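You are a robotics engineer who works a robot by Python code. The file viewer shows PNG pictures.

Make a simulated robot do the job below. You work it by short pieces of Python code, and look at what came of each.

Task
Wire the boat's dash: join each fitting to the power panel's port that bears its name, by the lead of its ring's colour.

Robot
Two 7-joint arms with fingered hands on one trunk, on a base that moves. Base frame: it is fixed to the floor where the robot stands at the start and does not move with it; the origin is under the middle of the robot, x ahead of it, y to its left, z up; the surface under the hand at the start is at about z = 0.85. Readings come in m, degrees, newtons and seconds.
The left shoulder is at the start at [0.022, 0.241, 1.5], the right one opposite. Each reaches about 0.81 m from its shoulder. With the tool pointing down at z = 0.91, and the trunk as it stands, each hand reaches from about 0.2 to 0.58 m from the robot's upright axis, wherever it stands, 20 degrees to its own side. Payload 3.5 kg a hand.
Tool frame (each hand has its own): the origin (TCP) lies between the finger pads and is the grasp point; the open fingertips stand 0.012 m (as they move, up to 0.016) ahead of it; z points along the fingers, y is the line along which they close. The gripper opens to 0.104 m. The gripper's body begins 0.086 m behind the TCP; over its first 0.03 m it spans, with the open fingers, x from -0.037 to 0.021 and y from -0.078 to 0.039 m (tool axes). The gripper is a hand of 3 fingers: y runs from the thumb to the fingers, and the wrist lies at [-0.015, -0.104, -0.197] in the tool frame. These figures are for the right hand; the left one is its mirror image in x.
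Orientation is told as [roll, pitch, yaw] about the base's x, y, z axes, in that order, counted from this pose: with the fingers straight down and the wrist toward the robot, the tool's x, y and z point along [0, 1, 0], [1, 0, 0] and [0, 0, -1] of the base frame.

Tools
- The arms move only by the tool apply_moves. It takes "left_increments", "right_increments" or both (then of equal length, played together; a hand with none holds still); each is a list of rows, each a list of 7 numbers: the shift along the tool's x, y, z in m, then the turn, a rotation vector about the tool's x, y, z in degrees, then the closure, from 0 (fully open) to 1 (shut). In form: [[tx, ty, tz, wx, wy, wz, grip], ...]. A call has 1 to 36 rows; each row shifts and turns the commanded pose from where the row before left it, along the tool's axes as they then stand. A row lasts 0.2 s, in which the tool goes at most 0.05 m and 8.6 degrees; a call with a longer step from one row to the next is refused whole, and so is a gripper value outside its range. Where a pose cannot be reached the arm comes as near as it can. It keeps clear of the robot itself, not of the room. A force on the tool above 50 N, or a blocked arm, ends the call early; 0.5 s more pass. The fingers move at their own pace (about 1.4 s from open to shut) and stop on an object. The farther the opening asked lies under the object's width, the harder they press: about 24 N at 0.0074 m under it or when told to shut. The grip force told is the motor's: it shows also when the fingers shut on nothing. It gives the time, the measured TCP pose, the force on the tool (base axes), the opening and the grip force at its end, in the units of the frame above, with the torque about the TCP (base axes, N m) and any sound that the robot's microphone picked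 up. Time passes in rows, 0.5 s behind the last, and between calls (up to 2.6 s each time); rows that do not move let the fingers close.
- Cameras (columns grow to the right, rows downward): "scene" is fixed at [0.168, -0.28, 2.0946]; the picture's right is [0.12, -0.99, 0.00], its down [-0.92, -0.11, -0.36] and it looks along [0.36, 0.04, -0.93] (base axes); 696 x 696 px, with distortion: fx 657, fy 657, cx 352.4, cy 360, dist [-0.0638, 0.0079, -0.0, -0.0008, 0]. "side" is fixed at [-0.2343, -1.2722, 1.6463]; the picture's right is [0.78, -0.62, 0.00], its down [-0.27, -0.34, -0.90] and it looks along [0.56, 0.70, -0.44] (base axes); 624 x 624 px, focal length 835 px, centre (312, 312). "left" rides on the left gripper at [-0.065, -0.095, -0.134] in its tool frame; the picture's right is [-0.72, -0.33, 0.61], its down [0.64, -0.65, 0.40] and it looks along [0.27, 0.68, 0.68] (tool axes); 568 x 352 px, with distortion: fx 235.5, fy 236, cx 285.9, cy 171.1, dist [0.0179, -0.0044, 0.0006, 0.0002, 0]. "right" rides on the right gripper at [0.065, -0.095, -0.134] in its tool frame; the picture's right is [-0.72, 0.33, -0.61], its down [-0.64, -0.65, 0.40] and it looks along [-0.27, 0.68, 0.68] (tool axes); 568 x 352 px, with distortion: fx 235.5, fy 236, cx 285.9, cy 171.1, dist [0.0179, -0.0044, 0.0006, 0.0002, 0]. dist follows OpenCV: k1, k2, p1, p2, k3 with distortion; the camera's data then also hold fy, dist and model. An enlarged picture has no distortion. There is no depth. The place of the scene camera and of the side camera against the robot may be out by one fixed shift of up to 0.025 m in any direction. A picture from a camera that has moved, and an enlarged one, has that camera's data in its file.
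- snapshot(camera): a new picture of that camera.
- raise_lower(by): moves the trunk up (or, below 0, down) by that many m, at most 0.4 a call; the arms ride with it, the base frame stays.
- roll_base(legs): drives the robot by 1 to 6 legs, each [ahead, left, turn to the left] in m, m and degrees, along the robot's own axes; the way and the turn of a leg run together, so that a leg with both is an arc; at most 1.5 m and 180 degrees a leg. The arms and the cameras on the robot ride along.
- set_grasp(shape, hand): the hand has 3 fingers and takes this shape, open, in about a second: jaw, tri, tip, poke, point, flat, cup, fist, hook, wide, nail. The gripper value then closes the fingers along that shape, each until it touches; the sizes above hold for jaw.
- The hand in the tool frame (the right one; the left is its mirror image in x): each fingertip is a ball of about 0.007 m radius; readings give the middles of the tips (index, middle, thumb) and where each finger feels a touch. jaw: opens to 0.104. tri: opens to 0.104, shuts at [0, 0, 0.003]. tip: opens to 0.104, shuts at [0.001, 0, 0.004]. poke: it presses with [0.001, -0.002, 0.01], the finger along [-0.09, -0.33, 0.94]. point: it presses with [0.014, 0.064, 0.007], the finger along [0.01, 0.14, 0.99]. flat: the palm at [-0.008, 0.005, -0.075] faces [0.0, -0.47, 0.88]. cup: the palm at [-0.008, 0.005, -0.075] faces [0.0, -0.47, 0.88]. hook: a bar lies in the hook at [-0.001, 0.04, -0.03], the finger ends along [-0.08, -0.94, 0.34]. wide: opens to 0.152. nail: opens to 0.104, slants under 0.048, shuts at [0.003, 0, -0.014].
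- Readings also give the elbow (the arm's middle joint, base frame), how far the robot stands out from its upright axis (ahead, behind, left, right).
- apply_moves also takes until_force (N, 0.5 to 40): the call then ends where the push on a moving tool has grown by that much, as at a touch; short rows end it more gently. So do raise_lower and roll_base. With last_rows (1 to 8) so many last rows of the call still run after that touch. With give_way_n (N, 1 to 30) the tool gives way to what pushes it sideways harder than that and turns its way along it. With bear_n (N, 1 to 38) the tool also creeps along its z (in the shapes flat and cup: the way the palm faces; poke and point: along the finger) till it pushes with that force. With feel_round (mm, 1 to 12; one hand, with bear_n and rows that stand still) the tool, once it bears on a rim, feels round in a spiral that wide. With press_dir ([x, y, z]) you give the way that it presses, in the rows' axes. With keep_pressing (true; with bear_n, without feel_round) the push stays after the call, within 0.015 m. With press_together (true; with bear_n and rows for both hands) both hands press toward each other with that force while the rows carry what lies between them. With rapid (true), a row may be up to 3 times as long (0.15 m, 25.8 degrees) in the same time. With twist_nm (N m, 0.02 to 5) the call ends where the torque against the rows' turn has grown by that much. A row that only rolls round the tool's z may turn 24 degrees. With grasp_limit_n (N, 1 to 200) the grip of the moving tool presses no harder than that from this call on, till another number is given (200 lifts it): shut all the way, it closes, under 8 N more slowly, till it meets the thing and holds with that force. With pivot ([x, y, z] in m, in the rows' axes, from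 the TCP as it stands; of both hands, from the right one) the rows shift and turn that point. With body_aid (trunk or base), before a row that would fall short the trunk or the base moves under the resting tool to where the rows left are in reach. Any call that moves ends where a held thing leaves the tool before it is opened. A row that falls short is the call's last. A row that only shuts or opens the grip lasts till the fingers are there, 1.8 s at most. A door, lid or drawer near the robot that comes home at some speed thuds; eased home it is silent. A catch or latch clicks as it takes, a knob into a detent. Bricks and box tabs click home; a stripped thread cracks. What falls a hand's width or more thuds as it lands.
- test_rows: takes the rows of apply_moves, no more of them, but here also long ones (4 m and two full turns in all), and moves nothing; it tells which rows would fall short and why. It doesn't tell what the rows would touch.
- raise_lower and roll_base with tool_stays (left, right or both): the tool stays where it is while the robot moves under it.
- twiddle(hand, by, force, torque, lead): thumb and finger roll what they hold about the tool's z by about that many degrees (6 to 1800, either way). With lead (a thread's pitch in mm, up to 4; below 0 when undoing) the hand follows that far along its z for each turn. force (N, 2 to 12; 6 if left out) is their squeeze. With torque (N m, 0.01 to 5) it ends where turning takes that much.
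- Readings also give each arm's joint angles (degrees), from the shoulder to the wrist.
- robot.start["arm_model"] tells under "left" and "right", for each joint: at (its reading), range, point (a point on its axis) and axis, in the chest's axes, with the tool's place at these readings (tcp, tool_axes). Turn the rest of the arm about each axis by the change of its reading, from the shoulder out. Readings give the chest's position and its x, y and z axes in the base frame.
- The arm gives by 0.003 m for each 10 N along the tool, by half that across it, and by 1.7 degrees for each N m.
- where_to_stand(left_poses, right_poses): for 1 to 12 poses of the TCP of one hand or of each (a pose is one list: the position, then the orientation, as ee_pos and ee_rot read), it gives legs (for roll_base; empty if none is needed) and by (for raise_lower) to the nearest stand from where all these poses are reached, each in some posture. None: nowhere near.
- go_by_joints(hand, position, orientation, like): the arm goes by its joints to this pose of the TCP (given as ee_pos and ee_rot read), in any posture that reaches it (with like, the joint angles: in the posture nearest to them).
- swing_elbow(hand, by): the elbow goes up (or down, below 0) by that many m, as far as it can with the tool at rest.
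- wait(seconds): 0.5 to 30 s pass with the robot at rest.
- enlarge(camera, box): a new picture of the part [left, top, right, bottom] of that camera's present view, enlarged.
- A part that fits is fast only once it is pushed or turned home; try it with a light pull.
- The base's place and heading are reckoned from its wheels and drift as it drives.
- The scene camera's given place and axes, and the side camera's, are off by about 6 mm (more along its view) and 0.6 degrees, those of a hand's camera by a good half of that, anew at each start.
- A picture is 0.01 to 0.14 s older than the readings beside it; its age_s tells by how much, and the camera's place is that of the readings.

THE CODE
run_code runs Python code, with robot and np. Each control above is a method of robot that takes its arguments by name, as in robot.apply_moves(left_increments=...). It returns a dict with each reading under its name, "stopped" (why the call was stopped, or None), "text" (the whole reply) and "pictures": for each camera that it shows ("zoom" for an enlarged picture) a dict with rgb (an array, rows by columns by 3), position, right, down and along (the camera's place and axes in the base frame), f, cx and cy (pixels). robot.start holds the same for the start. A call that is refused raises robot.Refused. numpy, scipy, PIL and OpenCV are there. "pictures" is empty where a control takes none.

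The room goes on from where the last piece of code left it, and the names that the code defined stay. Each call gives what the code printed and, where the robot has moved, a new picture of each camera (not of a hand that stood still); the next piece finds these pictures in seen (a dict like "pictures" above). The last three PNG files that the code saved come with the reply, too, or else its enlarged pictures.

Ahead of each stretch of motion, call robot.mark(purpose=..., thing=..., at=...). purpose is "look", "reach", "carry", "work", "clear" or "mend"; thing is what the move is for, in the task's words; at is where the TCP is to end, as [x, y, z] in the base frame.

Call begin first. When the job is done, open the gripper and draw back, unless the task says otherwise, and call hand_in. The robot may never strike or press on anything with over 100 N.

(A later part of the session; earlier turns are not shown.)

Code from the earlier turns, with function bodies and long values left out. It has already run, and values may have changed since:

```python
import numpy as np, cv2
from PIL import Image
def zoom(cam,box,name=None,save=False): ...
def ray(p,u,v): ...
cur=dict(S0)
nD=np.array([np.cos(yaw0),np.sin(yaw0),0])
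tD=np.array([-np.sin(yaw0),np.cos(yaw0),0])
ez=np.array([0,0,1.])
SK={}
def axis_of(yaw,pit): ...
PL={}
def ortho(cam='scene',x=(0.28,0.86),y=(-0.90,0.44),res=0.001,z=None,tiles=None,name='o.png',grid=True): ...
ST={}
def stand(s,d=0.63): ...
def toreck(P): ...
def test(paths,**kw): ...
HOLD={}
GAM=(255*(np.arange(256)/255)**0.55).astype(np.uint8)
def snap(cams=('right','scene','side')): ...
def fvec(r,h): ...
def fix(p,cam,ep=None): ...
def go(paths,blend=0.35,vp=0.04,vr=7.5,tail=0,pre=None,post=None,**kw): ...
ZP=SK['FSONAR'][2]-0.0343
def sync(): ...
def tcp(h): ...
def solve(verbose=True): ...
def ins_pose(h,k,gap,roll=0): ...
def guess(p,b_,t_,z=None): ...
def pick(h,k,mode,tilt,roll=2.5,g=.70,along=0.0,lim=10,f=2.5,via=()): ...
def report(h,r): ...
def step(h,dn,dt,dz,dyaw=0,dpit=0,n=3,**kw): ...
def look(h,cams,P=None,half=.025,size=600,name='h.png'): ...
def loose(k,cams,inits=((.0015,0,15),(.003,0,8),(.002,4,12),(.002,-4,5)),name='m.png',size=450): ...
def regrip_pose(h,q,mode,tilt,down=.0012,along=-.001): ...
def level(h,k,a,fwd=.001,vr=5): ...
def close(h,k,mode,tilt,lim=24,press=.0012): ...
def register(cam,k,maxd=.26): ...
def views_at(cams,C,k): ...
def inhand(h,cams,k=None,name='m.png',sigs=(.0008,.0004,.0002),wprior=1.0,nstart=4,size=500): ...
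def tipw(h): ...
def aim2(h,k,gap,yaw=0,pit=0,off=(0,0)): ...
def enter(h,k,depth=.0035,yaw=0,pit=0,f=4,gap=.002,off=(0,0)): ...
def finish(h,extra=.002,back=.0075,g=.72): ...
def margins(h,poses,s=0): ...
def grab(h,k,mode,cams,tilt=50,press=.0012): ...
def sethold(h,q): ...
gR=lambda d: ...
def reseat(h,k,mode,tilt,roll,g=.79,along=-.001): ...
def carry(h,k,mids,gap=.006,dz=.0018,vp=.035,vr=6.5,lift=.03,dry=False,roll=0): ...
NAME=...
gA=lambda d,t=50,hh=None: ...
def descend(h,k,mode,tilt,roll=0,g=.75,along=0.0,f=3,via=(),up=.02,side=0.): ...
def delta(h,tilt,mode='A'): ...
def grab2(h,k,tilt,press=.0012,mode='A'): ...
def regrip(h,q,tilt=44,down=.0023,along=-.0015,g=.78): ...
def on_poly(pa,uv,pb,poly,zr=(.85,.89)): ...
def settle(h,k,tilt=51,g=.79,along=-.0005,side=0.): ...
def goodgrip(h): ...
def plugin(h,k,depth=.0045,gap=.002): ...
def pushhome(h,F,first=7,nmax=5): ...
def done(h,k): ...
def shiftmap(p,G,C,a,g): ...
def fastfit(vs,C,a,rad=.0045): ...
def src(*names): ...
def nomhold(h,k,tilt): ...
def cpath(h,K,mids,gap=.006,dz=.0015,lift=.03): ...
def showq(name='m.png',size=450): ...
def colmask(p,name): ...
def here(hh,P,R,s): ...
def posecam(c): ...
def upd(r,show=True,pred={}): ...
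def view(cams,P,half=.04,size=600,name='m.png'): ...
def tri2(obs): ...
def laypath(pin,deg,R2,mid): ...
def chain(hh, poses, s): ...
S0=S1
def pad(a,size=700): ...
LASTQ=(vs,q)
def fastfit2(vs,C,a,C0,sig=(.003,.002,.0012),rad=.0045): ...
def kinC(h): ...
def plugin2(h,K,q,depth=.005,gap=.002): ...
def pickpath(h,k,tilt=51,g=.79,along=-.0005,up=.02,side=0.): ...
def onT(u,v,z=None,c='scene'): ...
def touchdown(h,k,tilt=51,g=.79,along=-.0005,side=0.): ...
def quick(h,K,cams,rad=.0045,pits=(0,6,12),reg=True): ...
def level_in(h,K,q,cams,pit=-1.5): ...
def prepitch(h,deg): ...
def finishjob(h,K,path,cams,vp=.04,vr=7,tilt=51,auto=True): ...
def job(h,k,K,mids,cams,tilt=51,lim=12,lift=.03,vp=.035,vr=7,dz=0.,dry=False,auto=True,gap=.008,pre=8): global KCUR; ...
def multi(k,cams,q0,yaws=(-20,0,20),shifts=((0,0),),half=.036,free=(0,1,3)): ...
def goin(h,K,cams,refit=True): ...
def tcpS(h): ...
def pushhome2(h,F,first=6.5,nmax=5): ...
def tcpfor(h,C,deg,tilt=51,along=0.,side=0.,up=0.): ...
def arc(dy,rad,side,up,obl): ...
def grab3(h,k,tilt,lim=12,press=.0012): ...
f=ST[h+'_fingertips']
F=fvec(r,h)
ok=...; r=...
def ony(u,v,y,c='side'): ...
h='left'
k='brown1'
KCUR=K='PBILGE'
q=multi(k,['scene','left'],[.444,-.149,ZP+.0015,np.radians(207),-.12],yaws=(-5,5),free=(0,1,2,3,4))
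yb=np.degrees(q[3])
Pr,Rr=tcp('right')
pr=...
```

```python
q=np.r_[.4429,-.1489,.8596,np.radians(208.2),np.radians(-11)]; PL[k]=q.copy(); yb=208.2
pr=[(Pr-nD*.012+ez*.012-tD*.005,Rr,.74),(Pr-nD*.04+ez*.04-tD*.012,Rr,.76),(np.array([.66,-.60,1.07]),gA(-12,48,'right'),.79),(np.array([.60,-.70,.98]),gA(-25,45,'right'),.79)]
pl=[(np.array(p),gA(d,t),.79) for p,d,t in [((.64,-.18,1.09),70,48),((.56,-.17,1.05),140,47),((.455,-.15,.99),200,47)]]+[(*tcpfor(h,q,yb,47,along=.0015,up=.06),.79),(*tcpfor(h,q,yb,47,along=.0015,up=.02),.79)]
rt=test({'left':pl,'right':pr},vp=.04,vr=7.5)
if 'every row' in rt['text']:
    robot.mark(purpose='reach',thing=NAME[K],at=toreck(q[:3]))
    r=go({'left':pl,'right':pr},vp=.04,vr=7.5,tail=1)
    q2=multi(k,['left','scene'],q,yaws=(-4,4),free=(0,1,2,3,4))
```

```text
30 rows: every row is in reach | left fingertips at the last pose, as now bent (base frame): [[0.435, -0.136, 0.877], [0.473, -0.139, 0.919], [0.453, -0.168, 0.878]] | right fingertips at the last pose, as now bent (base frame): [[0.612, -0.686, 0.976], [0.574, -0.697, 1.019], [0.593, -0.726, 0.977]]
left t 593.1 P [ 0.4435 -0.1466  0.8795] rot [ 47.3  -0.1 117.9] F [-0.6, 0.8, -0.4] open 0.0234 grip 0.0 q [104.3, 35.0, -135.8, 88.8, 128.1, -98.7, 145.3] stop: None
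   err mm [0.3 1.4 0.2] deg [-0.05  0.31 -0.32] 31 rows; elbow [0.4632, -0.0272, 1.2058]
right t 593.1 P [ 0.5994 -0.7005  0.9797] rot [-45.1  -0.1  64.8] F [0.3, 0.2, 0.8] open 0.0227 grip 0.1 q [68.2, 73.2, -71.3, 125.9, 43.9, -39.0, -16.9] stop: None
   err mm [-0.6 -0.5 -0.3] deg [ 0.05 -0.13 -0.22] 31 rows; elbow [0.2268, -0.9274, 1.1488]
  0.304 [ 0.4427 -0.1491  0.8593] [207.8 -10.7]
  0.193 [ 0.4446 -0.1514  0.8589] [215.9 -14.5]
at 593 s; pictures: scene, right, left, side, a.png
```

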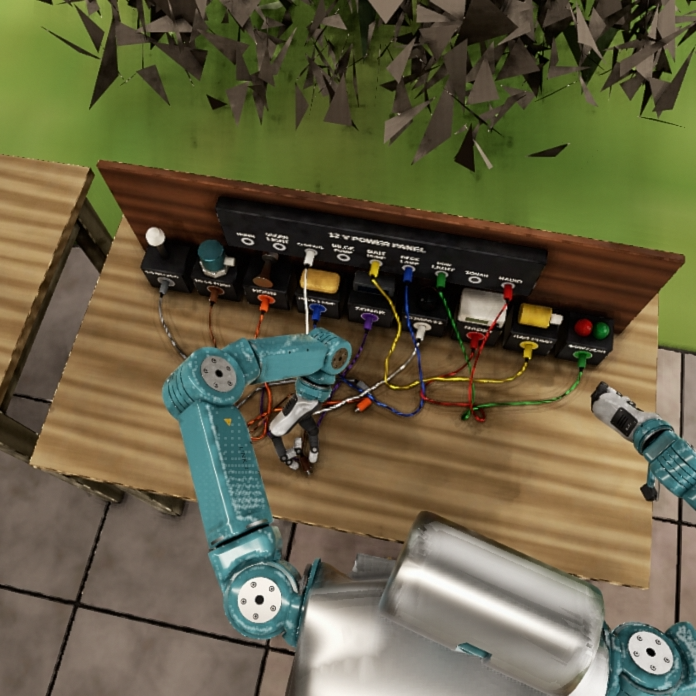

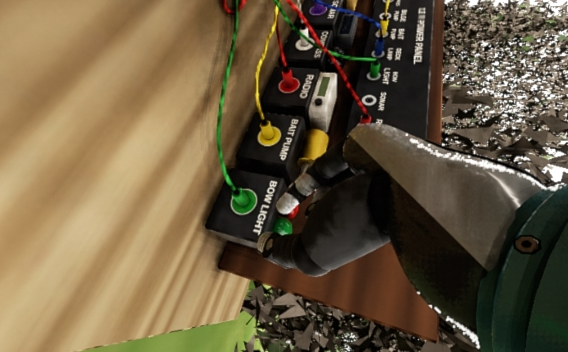

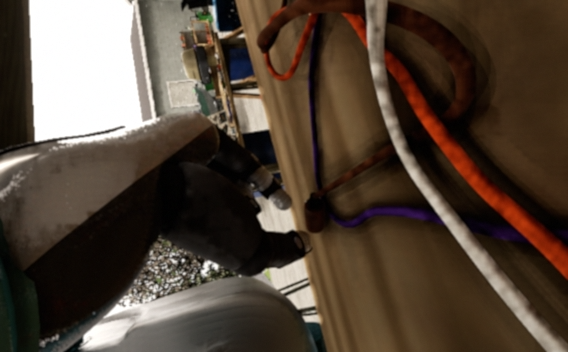

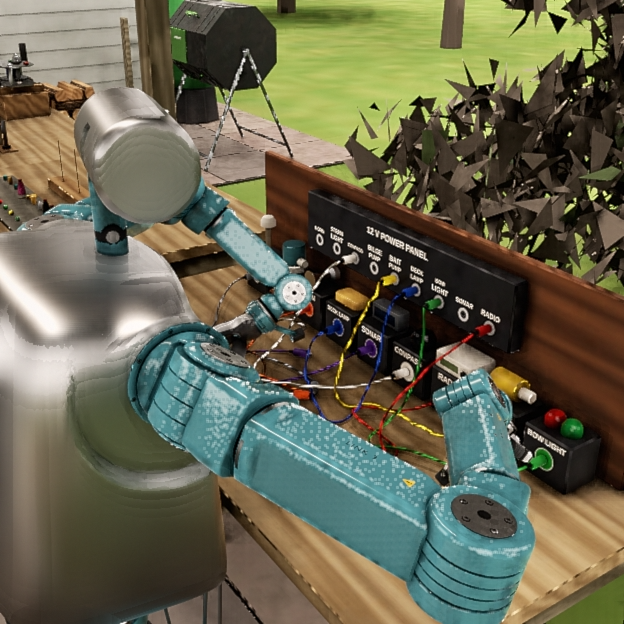

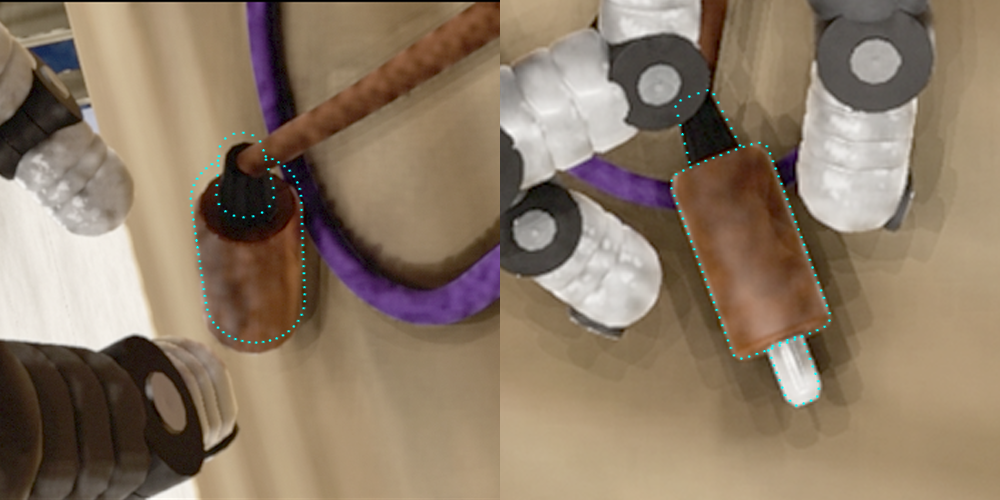

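```python
PL[k]=np.r_[.4427,-.1502,.8593,np.radians(207.8),np.radians(-10.7)]
r=go({h:pickpath(h,k,47,along=.0012)[1:]},vp=.01); z=touchdown(h,k,47,along=.0012)
for mids in [[((.39,-.13,.97),197),((.47,-.12,1.07),145),((.63,-.17,1.09),72),((.70,-.185,1.07),15)],[((.40,-.13,.97),200),((.50,-.13,1.06),150),((.65,-.17,1.08),75),((.71,-.185,1.07),15)]]:
    nomhold(h,k,47); prepitch(h,-3); rt=test({h:cpath(h,K,mids,gap=.008,dz=0,lift=.035)},vp=.04,vr=7.5)
    if 'every row' in rt['text']: break
view(['left','scene'],PL[k][:3],.03,600)
```

```text
left t 594.1 P [ 0.4437 -0.1496  0.8652] rot [ 46.9   0.1 118. ] F [-0.9, 0.0, -0.8] open 0.0234 grip 0.0 q [102.3, 34.0, -135.6, 87.4, 127.4, -97.3, 145.2] stop: None
   err mm [ 0.4 -0.3  0.4] deg [-0.04 -0.14  0.18] 4 rows; elbow [0.4667, -0.0323, 1.1937]
  >> left_touch: [[-0.0028, 0.0203, 0.0119], -, -] | stopped in row 6 (left hand): the force on the tool changed by as much as was asked; the commanded pose now lies on the row's line, as far along as the tool got
left t 595.7 P [ 0.4429 -0.1508  0.8602] rot [ 46.9   0.1 118. ] F [0.6, 0.0, 0.9] open 0.0235 grip 0.0 q [98.5, 35.0, -131.5, 86.1, 124.6, -98.9, 146.4] stop: stopped in row 6 (left hand): the force on the tool changed by as much as was asked; the commanded pose now lies on the row's line, as far along as the tool got
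TCP over table mm 10.4 tips [[-0.0003, 0.0177, 0.0037], [0.0089, -0.0031, -0.0476], [0.0001, -0.0192, 0.0029]]
33 rows: every row is in reach | left fingertips at the last pose, as now bent (base frame): [[0.777, -0.202, 1.026], [0.746, -0.179, 1.066], [0.779, -0.165, 1.027]]
at 596 s; pictures: scene, left, side, m.png
```

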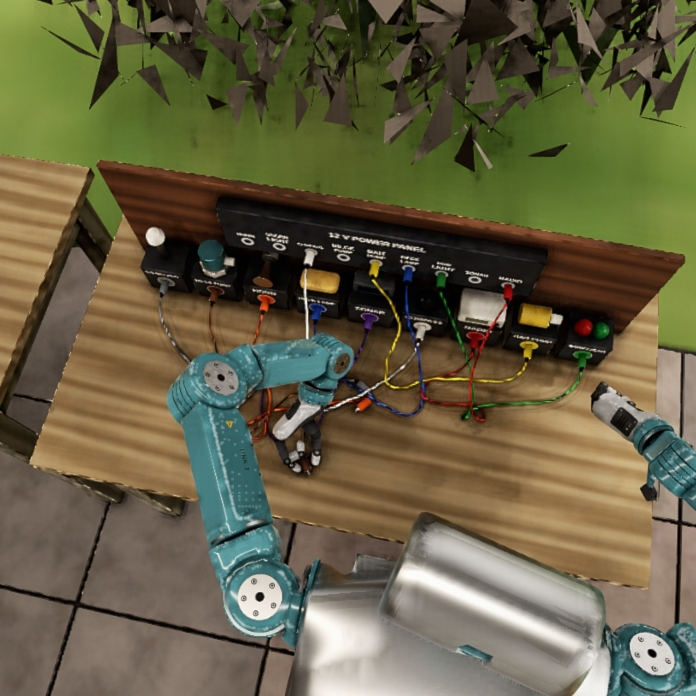

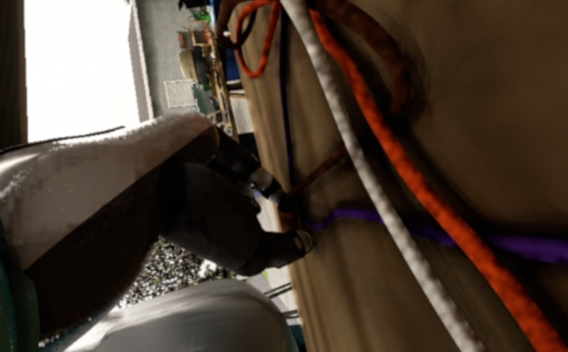

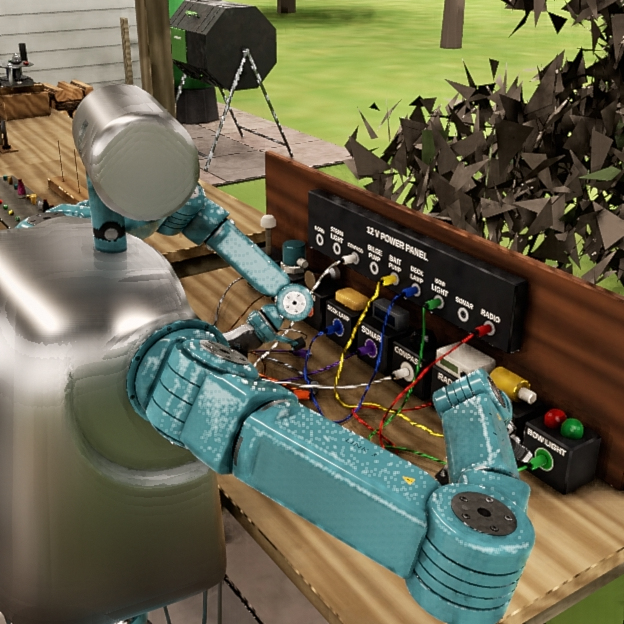

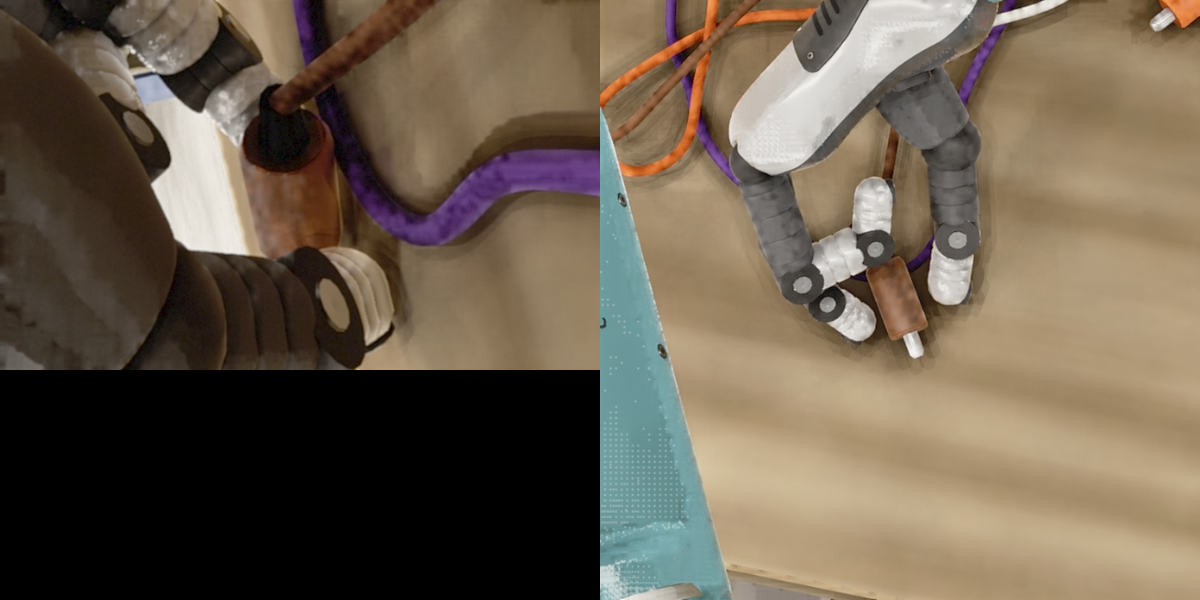

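```python
PRESHIFT=-axis_of(PL[k][3],0)*.0015
if grab3(h,k,47,12,press=.0003):
    HOLD[h]['c']=HOLD[h]['c']; prepitch(h,-3)
    print(finishjob(h,K,cpath(h,K,mids,gap=.009,dz=0,lift=.035),['left','scene','side'],vp=.04,vr=7.5,tilt=47,auto=False))
```

```text
>> left_mean force: [0.13, -0.14, 0.43] | left_touch: [[0.0001, 0.0071, 0.0034], -, [0.0001, -0.008, 0.002]] | right_mean force: [0.08, -0.08, 0.01]
left t 597.2 P [ 0.4433 -0.1503  0.8606] rot [ 46.9   0.1 118. ] F [-0.5, 0.1, 0.3] open 0.0159 grip 5.0 q [98.6, 35.1, -131.5, 85.9, 124.5, -99.0, 146.1] stop: None
touch down 1.8 tips down 2.2
[[-0.0006, 0.0118, 0.0033], [0.0083, -0.003, -0.0574], [-0.0004, -0.0142, 0.002]] [[0.0001, 0.0071, 0.0034], None, [0.0001, -0.008, 0.002]]
  >> left_touch: [[-0.0019, 0.0076, 0.0031], -, [-0.0001, -0.007, 0.0031]]
left t 604.5 P [ 0.7724 -0.1796  1.0269] rot [ 50.    0.1 -94.9] F [-1.4, 1.1, -0.2] open 0.0137 grip 5.4 q [102.2, 57.4, -103.2, 86.8, 124.5, -26.2, -100.1] stop: None
   err mm [ 1.3  2.4 -0.6] deg [ 0.09 -0.11 -0.05] 34 rows; elbow [0.3994, 0.0622, 1.2067]
[[-0.0011, 0.0131, 0.0044], [0.0079, -0.0035, -0.0588], [-0.0003, -0.0134, 0.0026]] [[-0.0019, 0.0076, 0.0031], None, [-0.0001, -0.007, 0.0031]]
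touch down 2.8 tips down 2.8
 reg left [0. 0. 0.] []
fit 0.180 tip-socket [-6.4  0.9 -1.4] yaw,pitch off [ 1.  -4.9] vs fingers [ 1.7 -1.8  0.9] t 604.5
fit 0.147 tip-socket [-6.8  1.   0.6] yaw,pitch off [ 1.5 -1.5] vs fingers [ 1.2 -1.9  1.7] t 604.5
fit 0.130 tip-socket [-5.5  0.8  0.2] yaw,pitch off [-0.5  6.5] vs fingers [ 2.5 -1.3 -2. ] t 604.5
fit?
at 605 s; pictures: scene, left, side, m.png
```

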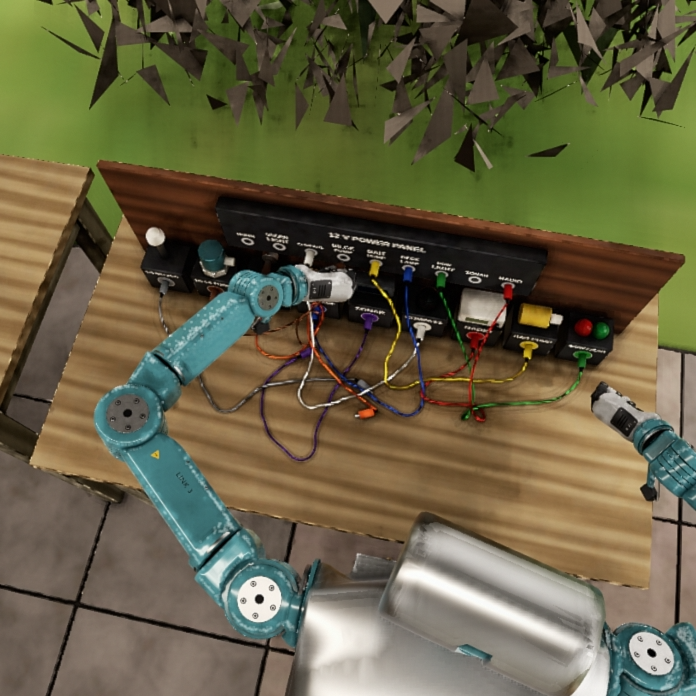

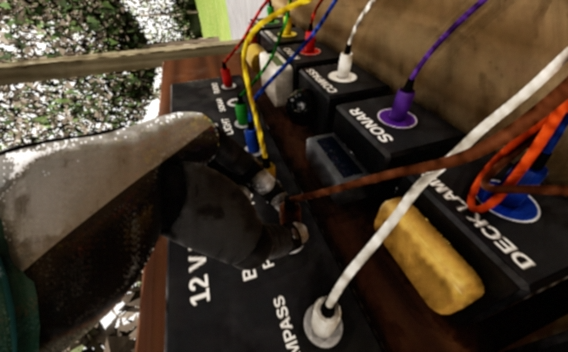

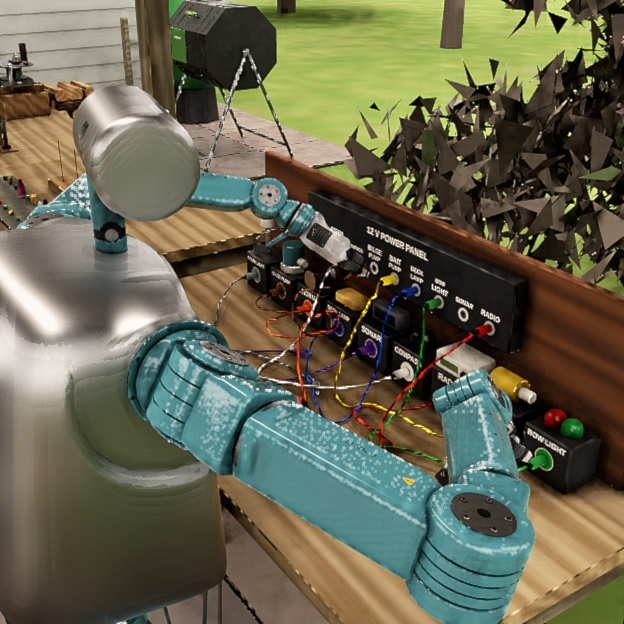

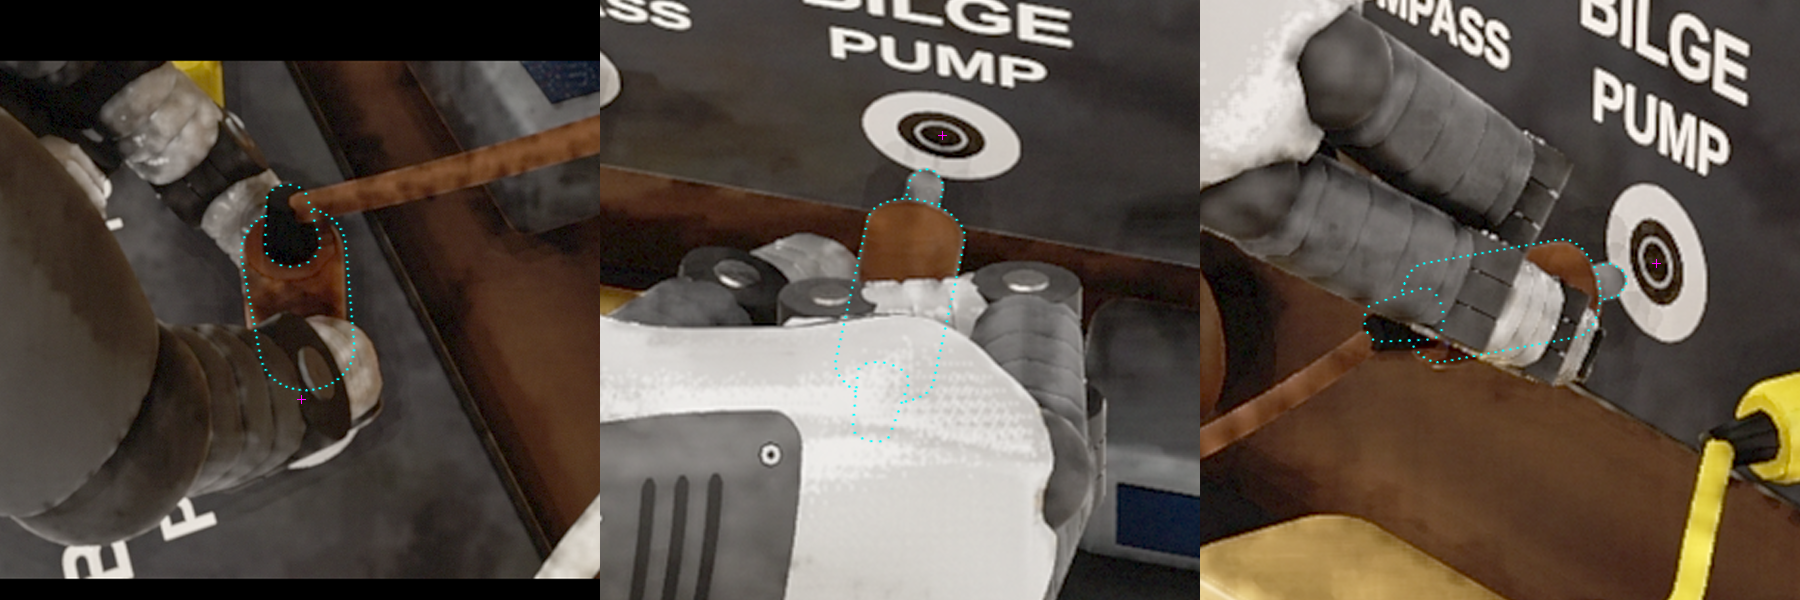

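```python
q=LASTQ[1].copy(); tip=q[:3]+axis_of(*q[3:])*.023; q[4]=np.radians(-2.5); q[:3]=tip-axis_of(*q[3:])*.023
sethold(h,q); ok=plugin2(h,K,q); print(ok)
if ok: done(h,K)
view(['left','scene','side'],SK[K]-nD*.012,.035,600)
```

```text
F n,t,z [-3.99 -0.89 -0.23] T [0.0, 0.02, 0.02] TCP [-22.6  -1.3   4.3] rot [52.2, 0.2, -95.7] grip 11.7 [[-0.0011, 0.0076, 0.0028], None, [-0.0012, -0.0065, 0.0017]] None []
touch down 2.3 tips down 3.1
F n,t,z [-10.26   1.01  -0.45] T [-0.02, 0.06, 0.02] TCP [-18.4   0.6   2.9] rot [52.1, 0.1, -95.7] grip 23.6 [[-0.0019, 0.0085, 0.0033], None, [-0.0021, -0.007, 0.0013]] None []
F n,t,z [-13.76   3.29  -0.52] T [-0.01, 0.03, 0.02] TCP [-17.9   0.2   3.3] rot [52.0, 0.2, -95.6] grip 23.7 [[-0.0015, 0.0076, 0.0031], None, [-0.0015, -0.007, 0.0024]] None []
F n,t,z [-12.07   3.26  -1.56] T [0.03, 0.02, 0.02] TCP [-17.5   0.1   3.8] rot [52.0, 0.2, -95.6] grip 24.3 [[-0.0024, 0.0088, 0.0029], None, [-0.0022, -0.0072, 0.0024]] None []
F n,t,z [-14.27   4.17  -1.04] T [0.04, 0.07, 0.01] TCP [-17.2   0.    4. ] rot [51.9, 0.1, -95.7] grip 23.9 [[-0.0018, 0.0073, 0.003], None, [-0.0017, -0.0061, 0.0014]] None []
False
at 611 s; pictures: scene, left, side, m.png
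```

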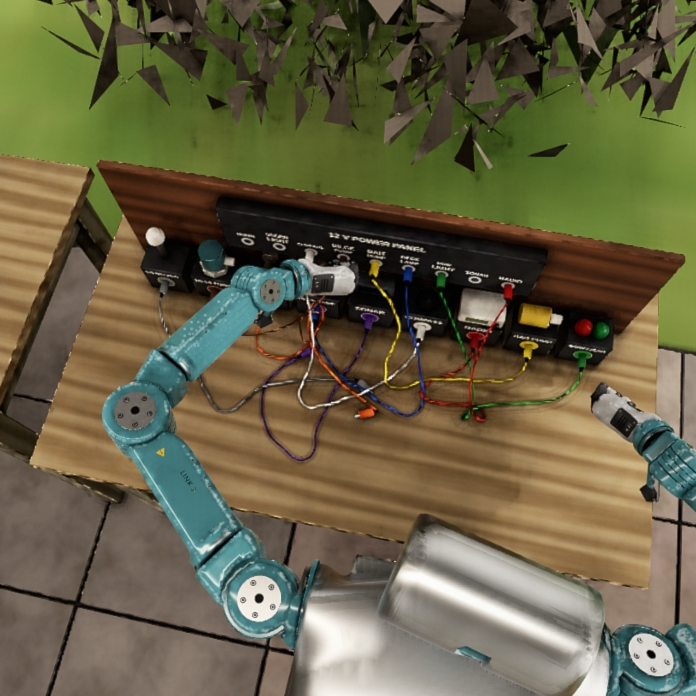

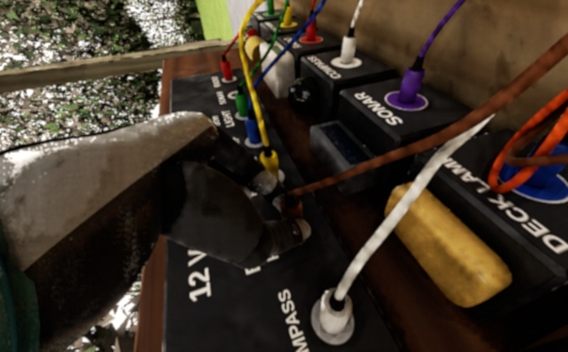

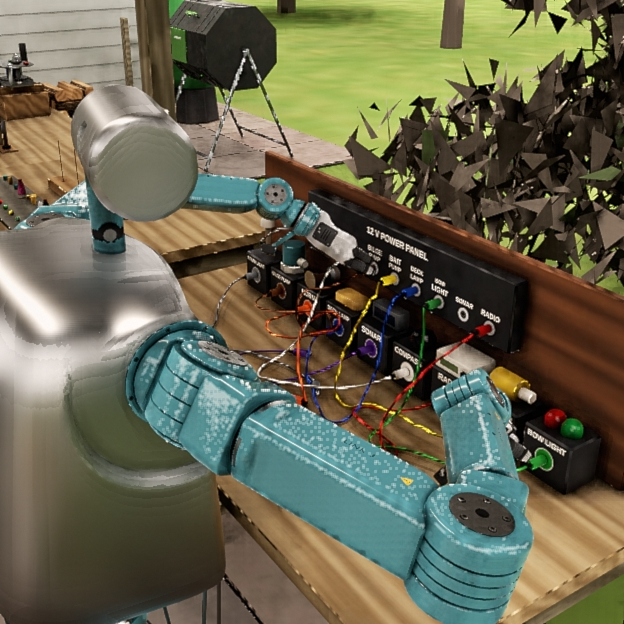

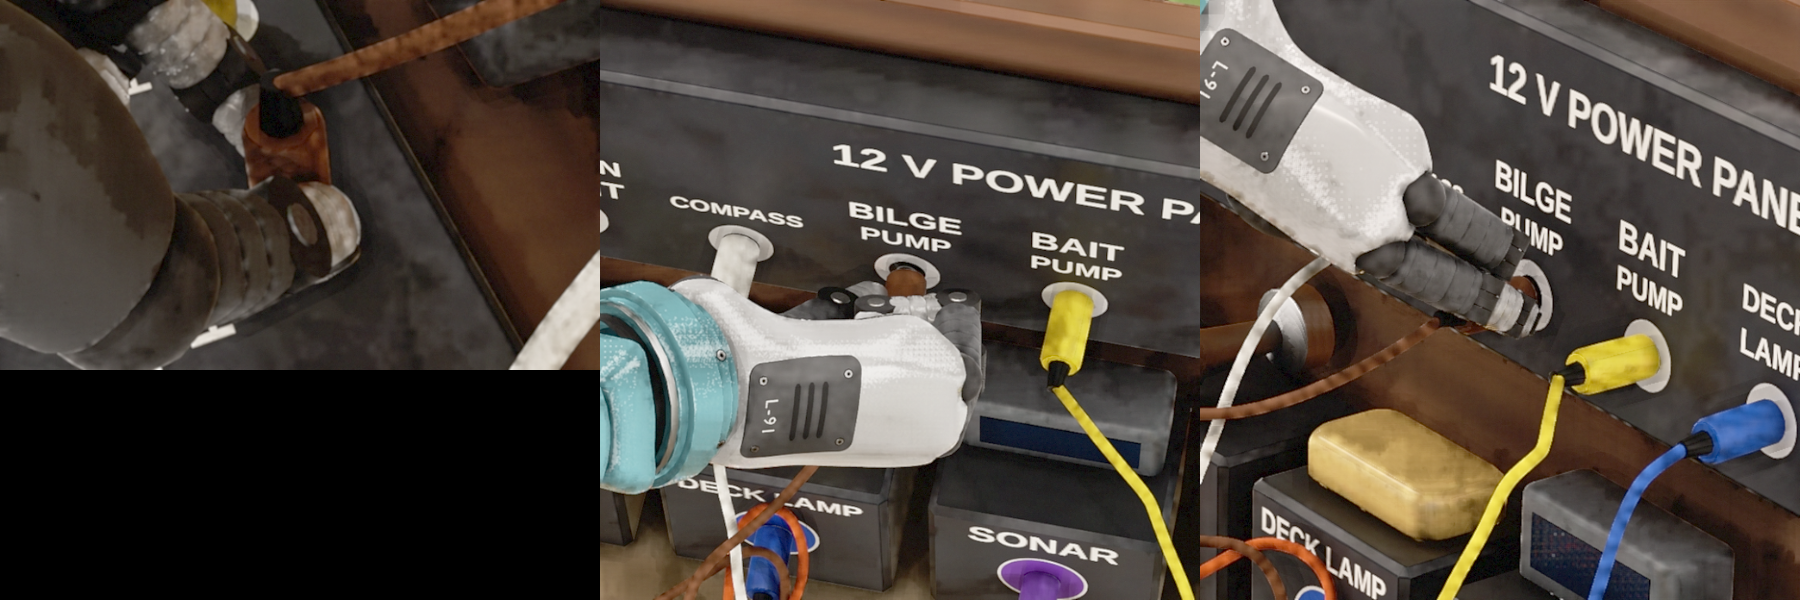

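```python
r=step(h,-.3,2.8,-.7,n=3); ok='heard: snap' in r['text']
if not ok:
    F=fvec(r,h)
    if F[0]>-13.2:
        r=step(h,float(np.clip((13.5+F[0])*.9,1,4)),float(np.clip(F[1]*.6,-1.2,1.2)),float(np.clip(F[2]*.5,-1,1)),n=3); ok='heard: snap' in r['text']
print(ok,ST[h+'_fingertips'])
if ok: ST['Fn']=fvec(r,h)[0]; done(h,K)
view(['left','scene','side'],SK[K]-nD*.012,.035,600)
```

```text
F n,t,z [-8.98  0.93 -0.35] T [0.01, -0.01, -0.03] TCP [-14.9   0.3   3.1] rot [52.1, 0.2, -95.9] grip 24.1 [[-0.0017, 0.008, 0.003], None, [-0.0015, -0.0061, 0.0017]] None ['heard: snap']
True [[-0.0016, 0.012, 0.0044], [0.0078, -0.0029, -0.0569], [-0.0023, -0.0108, 0.0022]]
left t 614.9 P [ 0.7888 -0.1826  1.0283] rot [ 52.4   0.3 -95.4] F [-0.6, -0.3, -0.2] open 0.0316 grip 0.0 q [98.6, 55.7, -98.7, 83.1, 125.5, -26.7, -104.6] stop: None
at 615 s; pictures: scene, left, side, m.png
```

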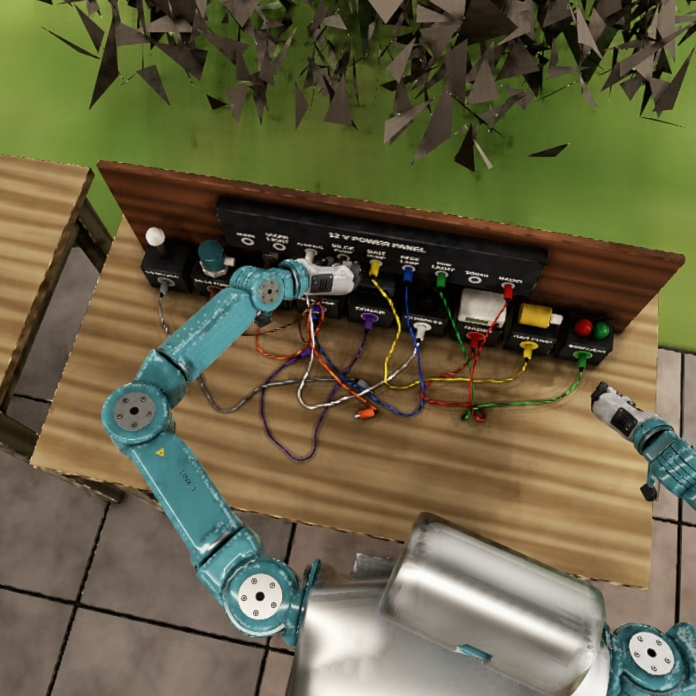

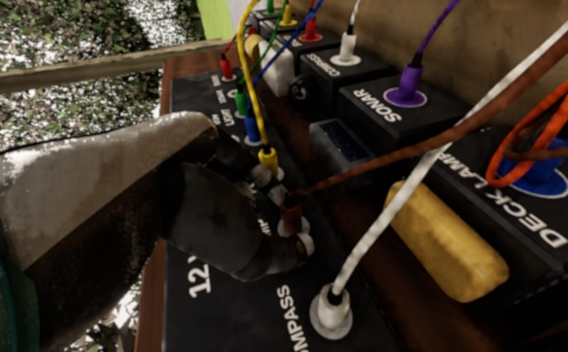

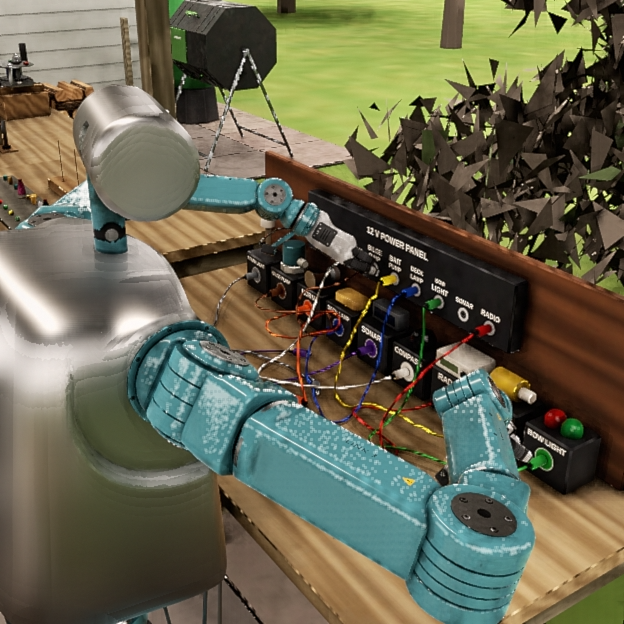

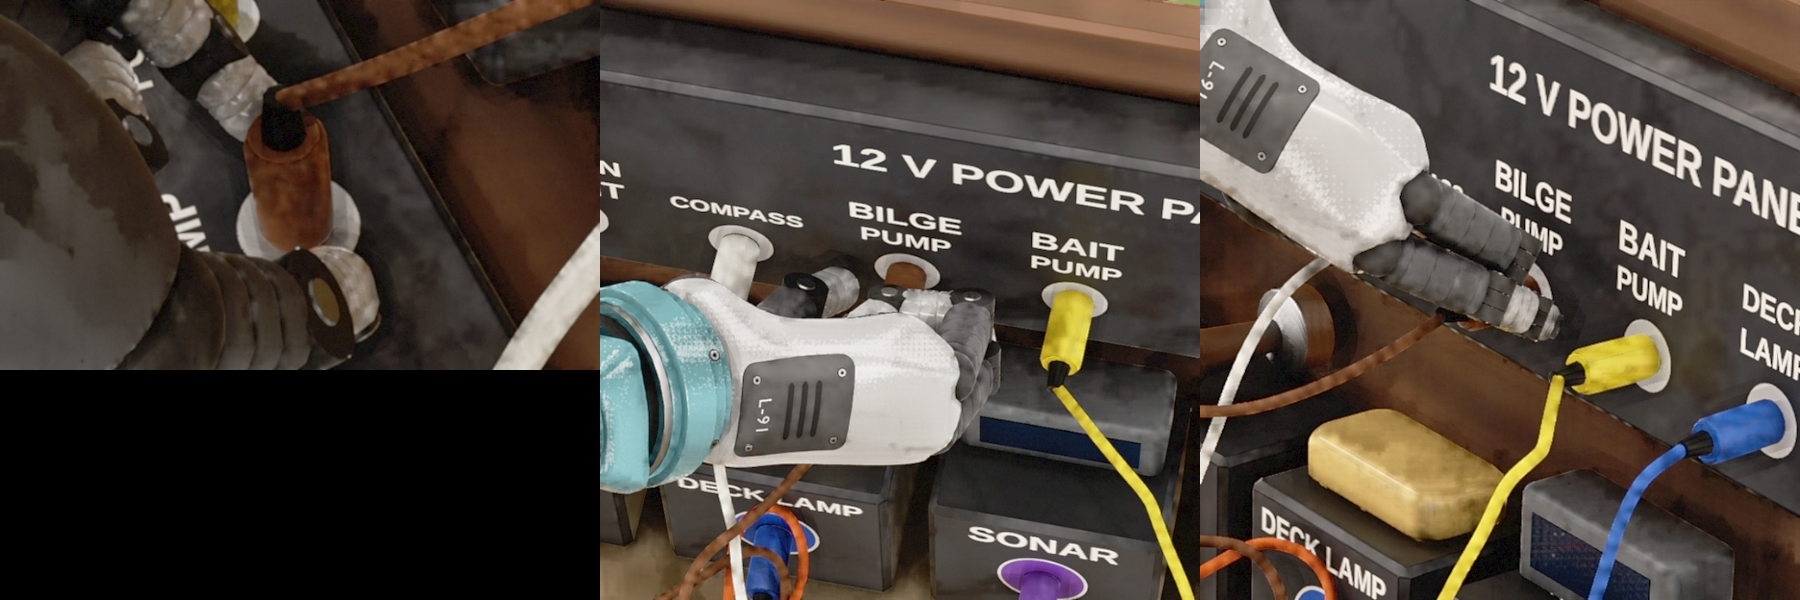

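```python
def pushhome2(h,F,first=6.5,nmax=5):
    sg=1 if h=='left' else -1; F=np.array(F,float); db=lambda x:np.sign(x)*max(0,abs(x)-.5)
    T0=tcpS(h); stalls=0; lat=(SK[KCUR]-stand(S0))@tD-sg*.24
    def steer(f,e,gain):
        if abs(f)>.9: return float(np.clip(f*gain,-2.4,2.4))
        return float(np.clip(e*.6+db(f)*gain,-1.2,1.2))
    for i in range(nmax):
        T=tcpS(h)
        dn=first if i==0 else (float(np.clip((13.5+F[0])*.8,1,4)) if F[0]>-13 else -.3)
        if i==0: dt=np.clip(db(F[1])*.7,-1,1)+sg*.6-np.clip(lat,-.35,.35)*2.5; dz=np.clip(db(F[2])*.6,-1,1)+.1
        else: dt=steer(F[1],T0[1]-T[1],.7); dz=steer(F[2],T0[2]-T[2],.5)
        r=step(h,dn,dt,dz,n=max(2,int(np.ceil(dn/1.4))),grasp_limit_n=24)
        if 'heard: snap' in r['text']: ST['Fn']=fvec(r,h)[0] if h+'_mean force' in r else -9; return True
        if r['stopped']: return False
        F=np.array(fvec(r,h)); f=ST[h+'_fingertips']
        if F[0]>-3 or abs(f[0][0]-f[2][0])>.006: return False
        if F[0]<-13:
            stalls+=1
            if stalls>1: return False
    return False
a=GAM[zoom('scene',[235,285,415,465])['rgb']]; b=GAM[zoom('side',[230,270,380,420])['rgb']]
Image.fromarray(a).resize((1200,1200),Image.LANCZOS).save('a.png'); Image.fromarray(b).resize((1100,1100),Image.LANCZOS).save('b.png')
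```

```text
at 615 s; pictures: a.png, b.png
```

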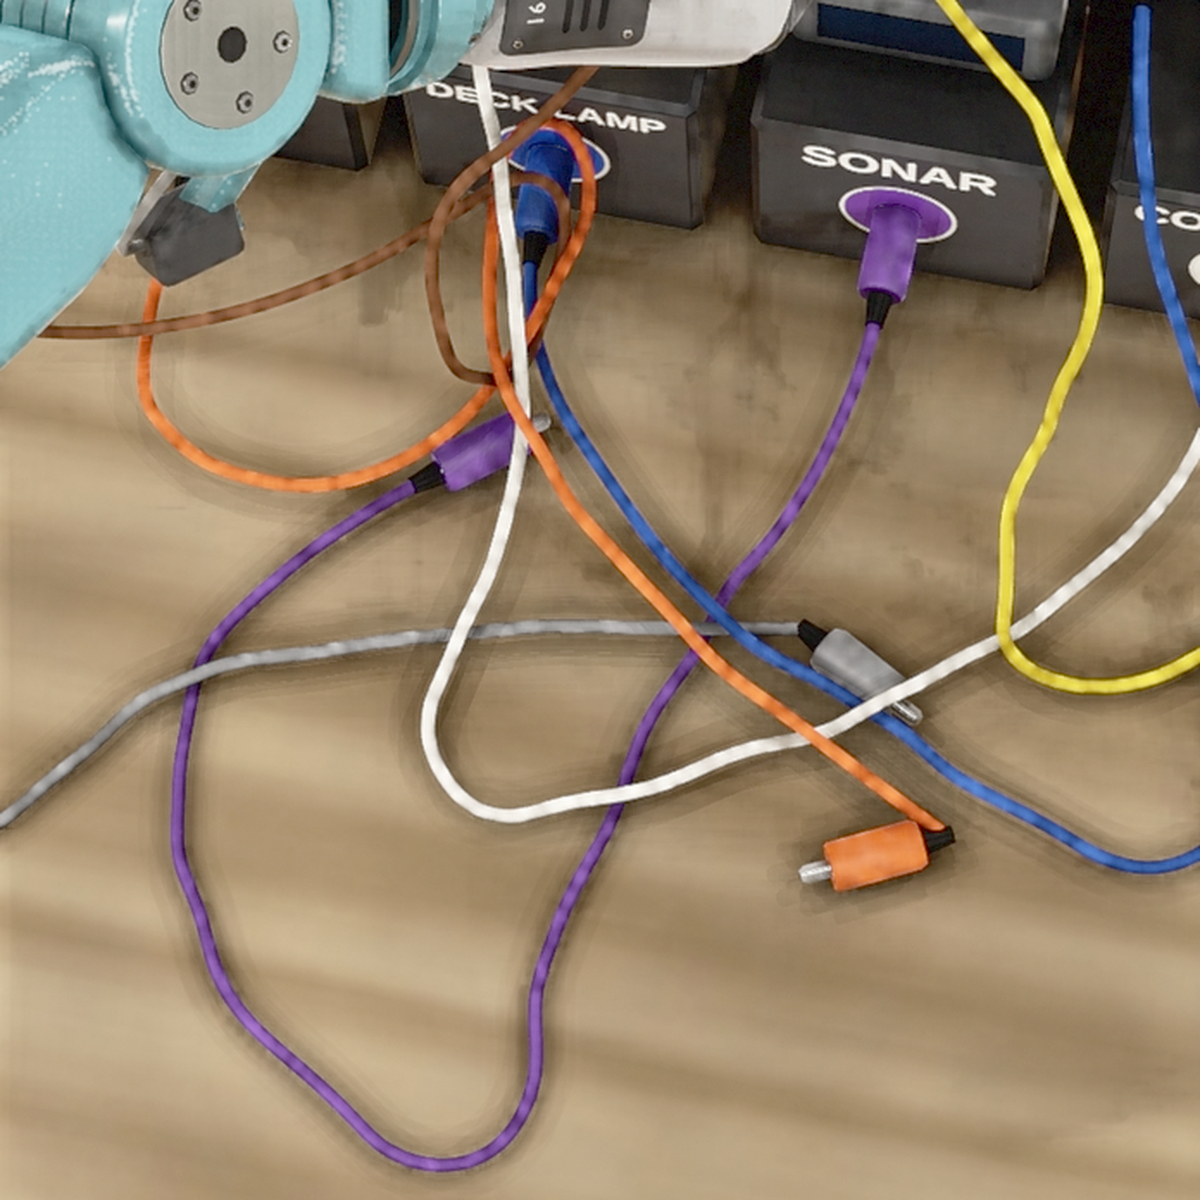

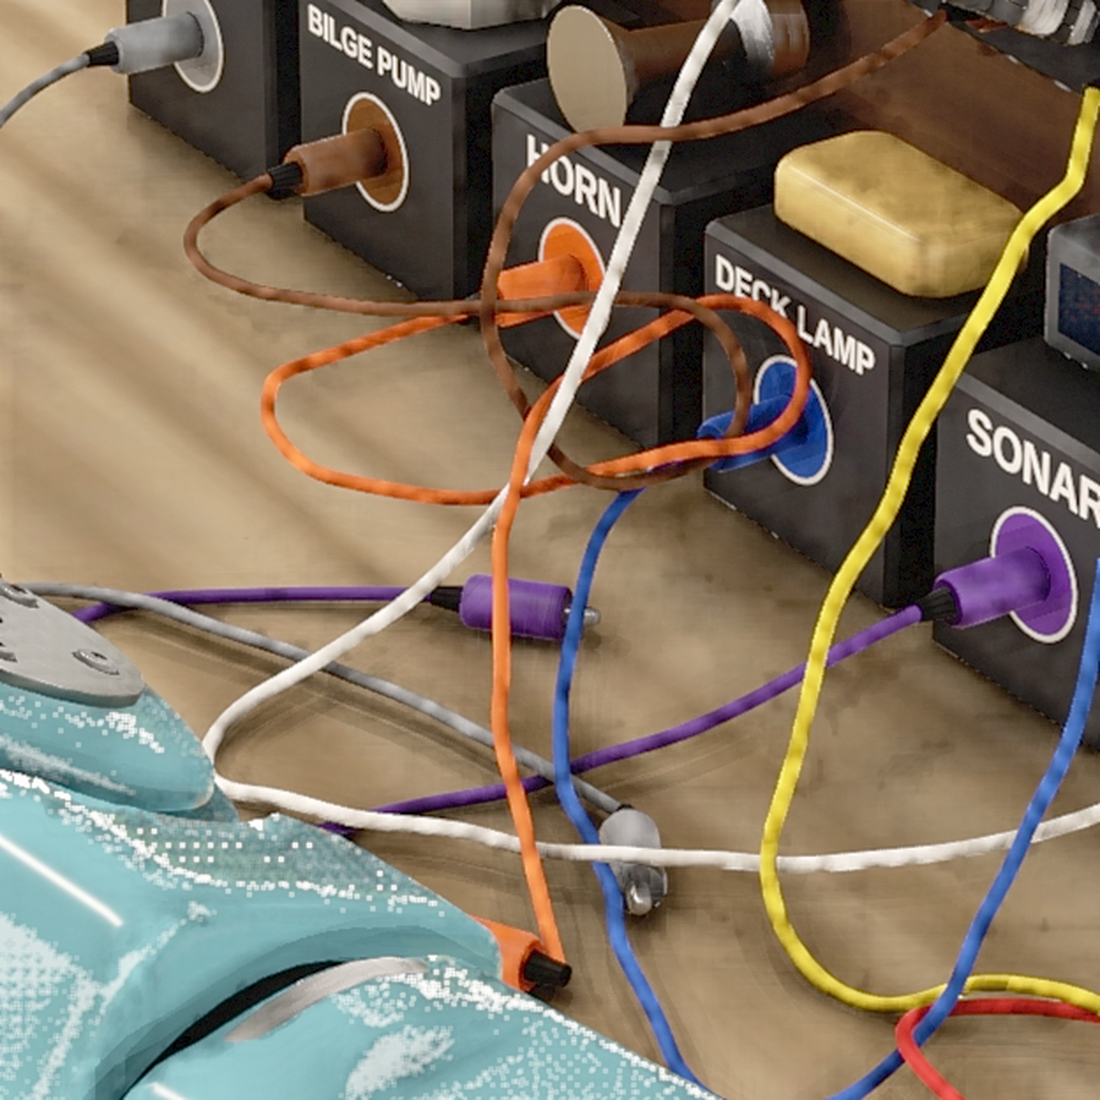

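```python
sync(); h='left';k='orangeB';KCUR=K='PHORN'
B=onT(235+877*.15,285+857*.15); print(B)
q=multi(k,['scene'],[B[0],B[1],ZP,np.radians(108),0],yaws=(-5,5)); PL[k]=q.copy(); yo=np.degrees(q[3])
P,R=tcp(h)
pl=[(P-nD*.026+ez*.032,R,.76),(np.array([.68,-.21,1.09]),gA(30,50),.79),(np.array([.60,-.26,1.03]),gA(85,51),.79),(*tcpfor(h,q,yo,along=.0005,up=.075),.79),(*tcpfor(h,q,yo,along=.0005,up=.028),.79)]
rt=test({h:pl},vp=.04,vr=7)
print(chain(h,[(pl[2][0],85,51),(q[:3]+ez*.002,yo,51),((.58,-.2,1.),80,51),((.64,-.08,1.06),35,50),((.73,0,1.07),5,48),(SK[K]-nD*.004,-5,42),(SK[K]-nD*.004,-5,52)],S0))
if 'every row' in rt['text']:
    robot.mark(purpose='reach',thing=NAME[K],at=toreck(q[:3]))
    r=go({h:pl},vp=.04,vr=7,tail=1)
    q2=multi(k,['left'],q,yaws=(-4,4))
```

```text
[ 0.5558 -0.2555  0.8573]
  0.565 [ 0.5559 -0.2551  0.8573] [111.9   0. ]
  0.565 [ 0.5559 -0.2551  0.8573] [111.9   0. ]
21 rows: every row is in reach | left fingertips at the last pose, as now bent (base frame): [[0.577, -0.248, 0.885], [0.567, -0.291, 0.926], [0.537, -0.266, 0.886]]
ok
left t 619.6 P [ 0.5542 -0.2555  0.8868] rot [51.1 -0.2 21.7] F [0.0, 0.0, -0.4] open 0.0204 grip 0.0 q [96.8, 1.3, -125.1, 87.9, 71.4, -111.9, 97.8] stop: None
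   err mm [-2.9  1.1 -0.4] deg [ 0.17 -0.15 -0.23] 22 rows; elbow [0.4889, -0.1986, 1.1821]
  0.421 [ 0.5555 -0.2511  0.8573] [113.   0.]
  0.421 [ 0.5555 -0.2511  0.8573] [113.   0.]
at 620 s; pictures: scene, left, side, a.png
```

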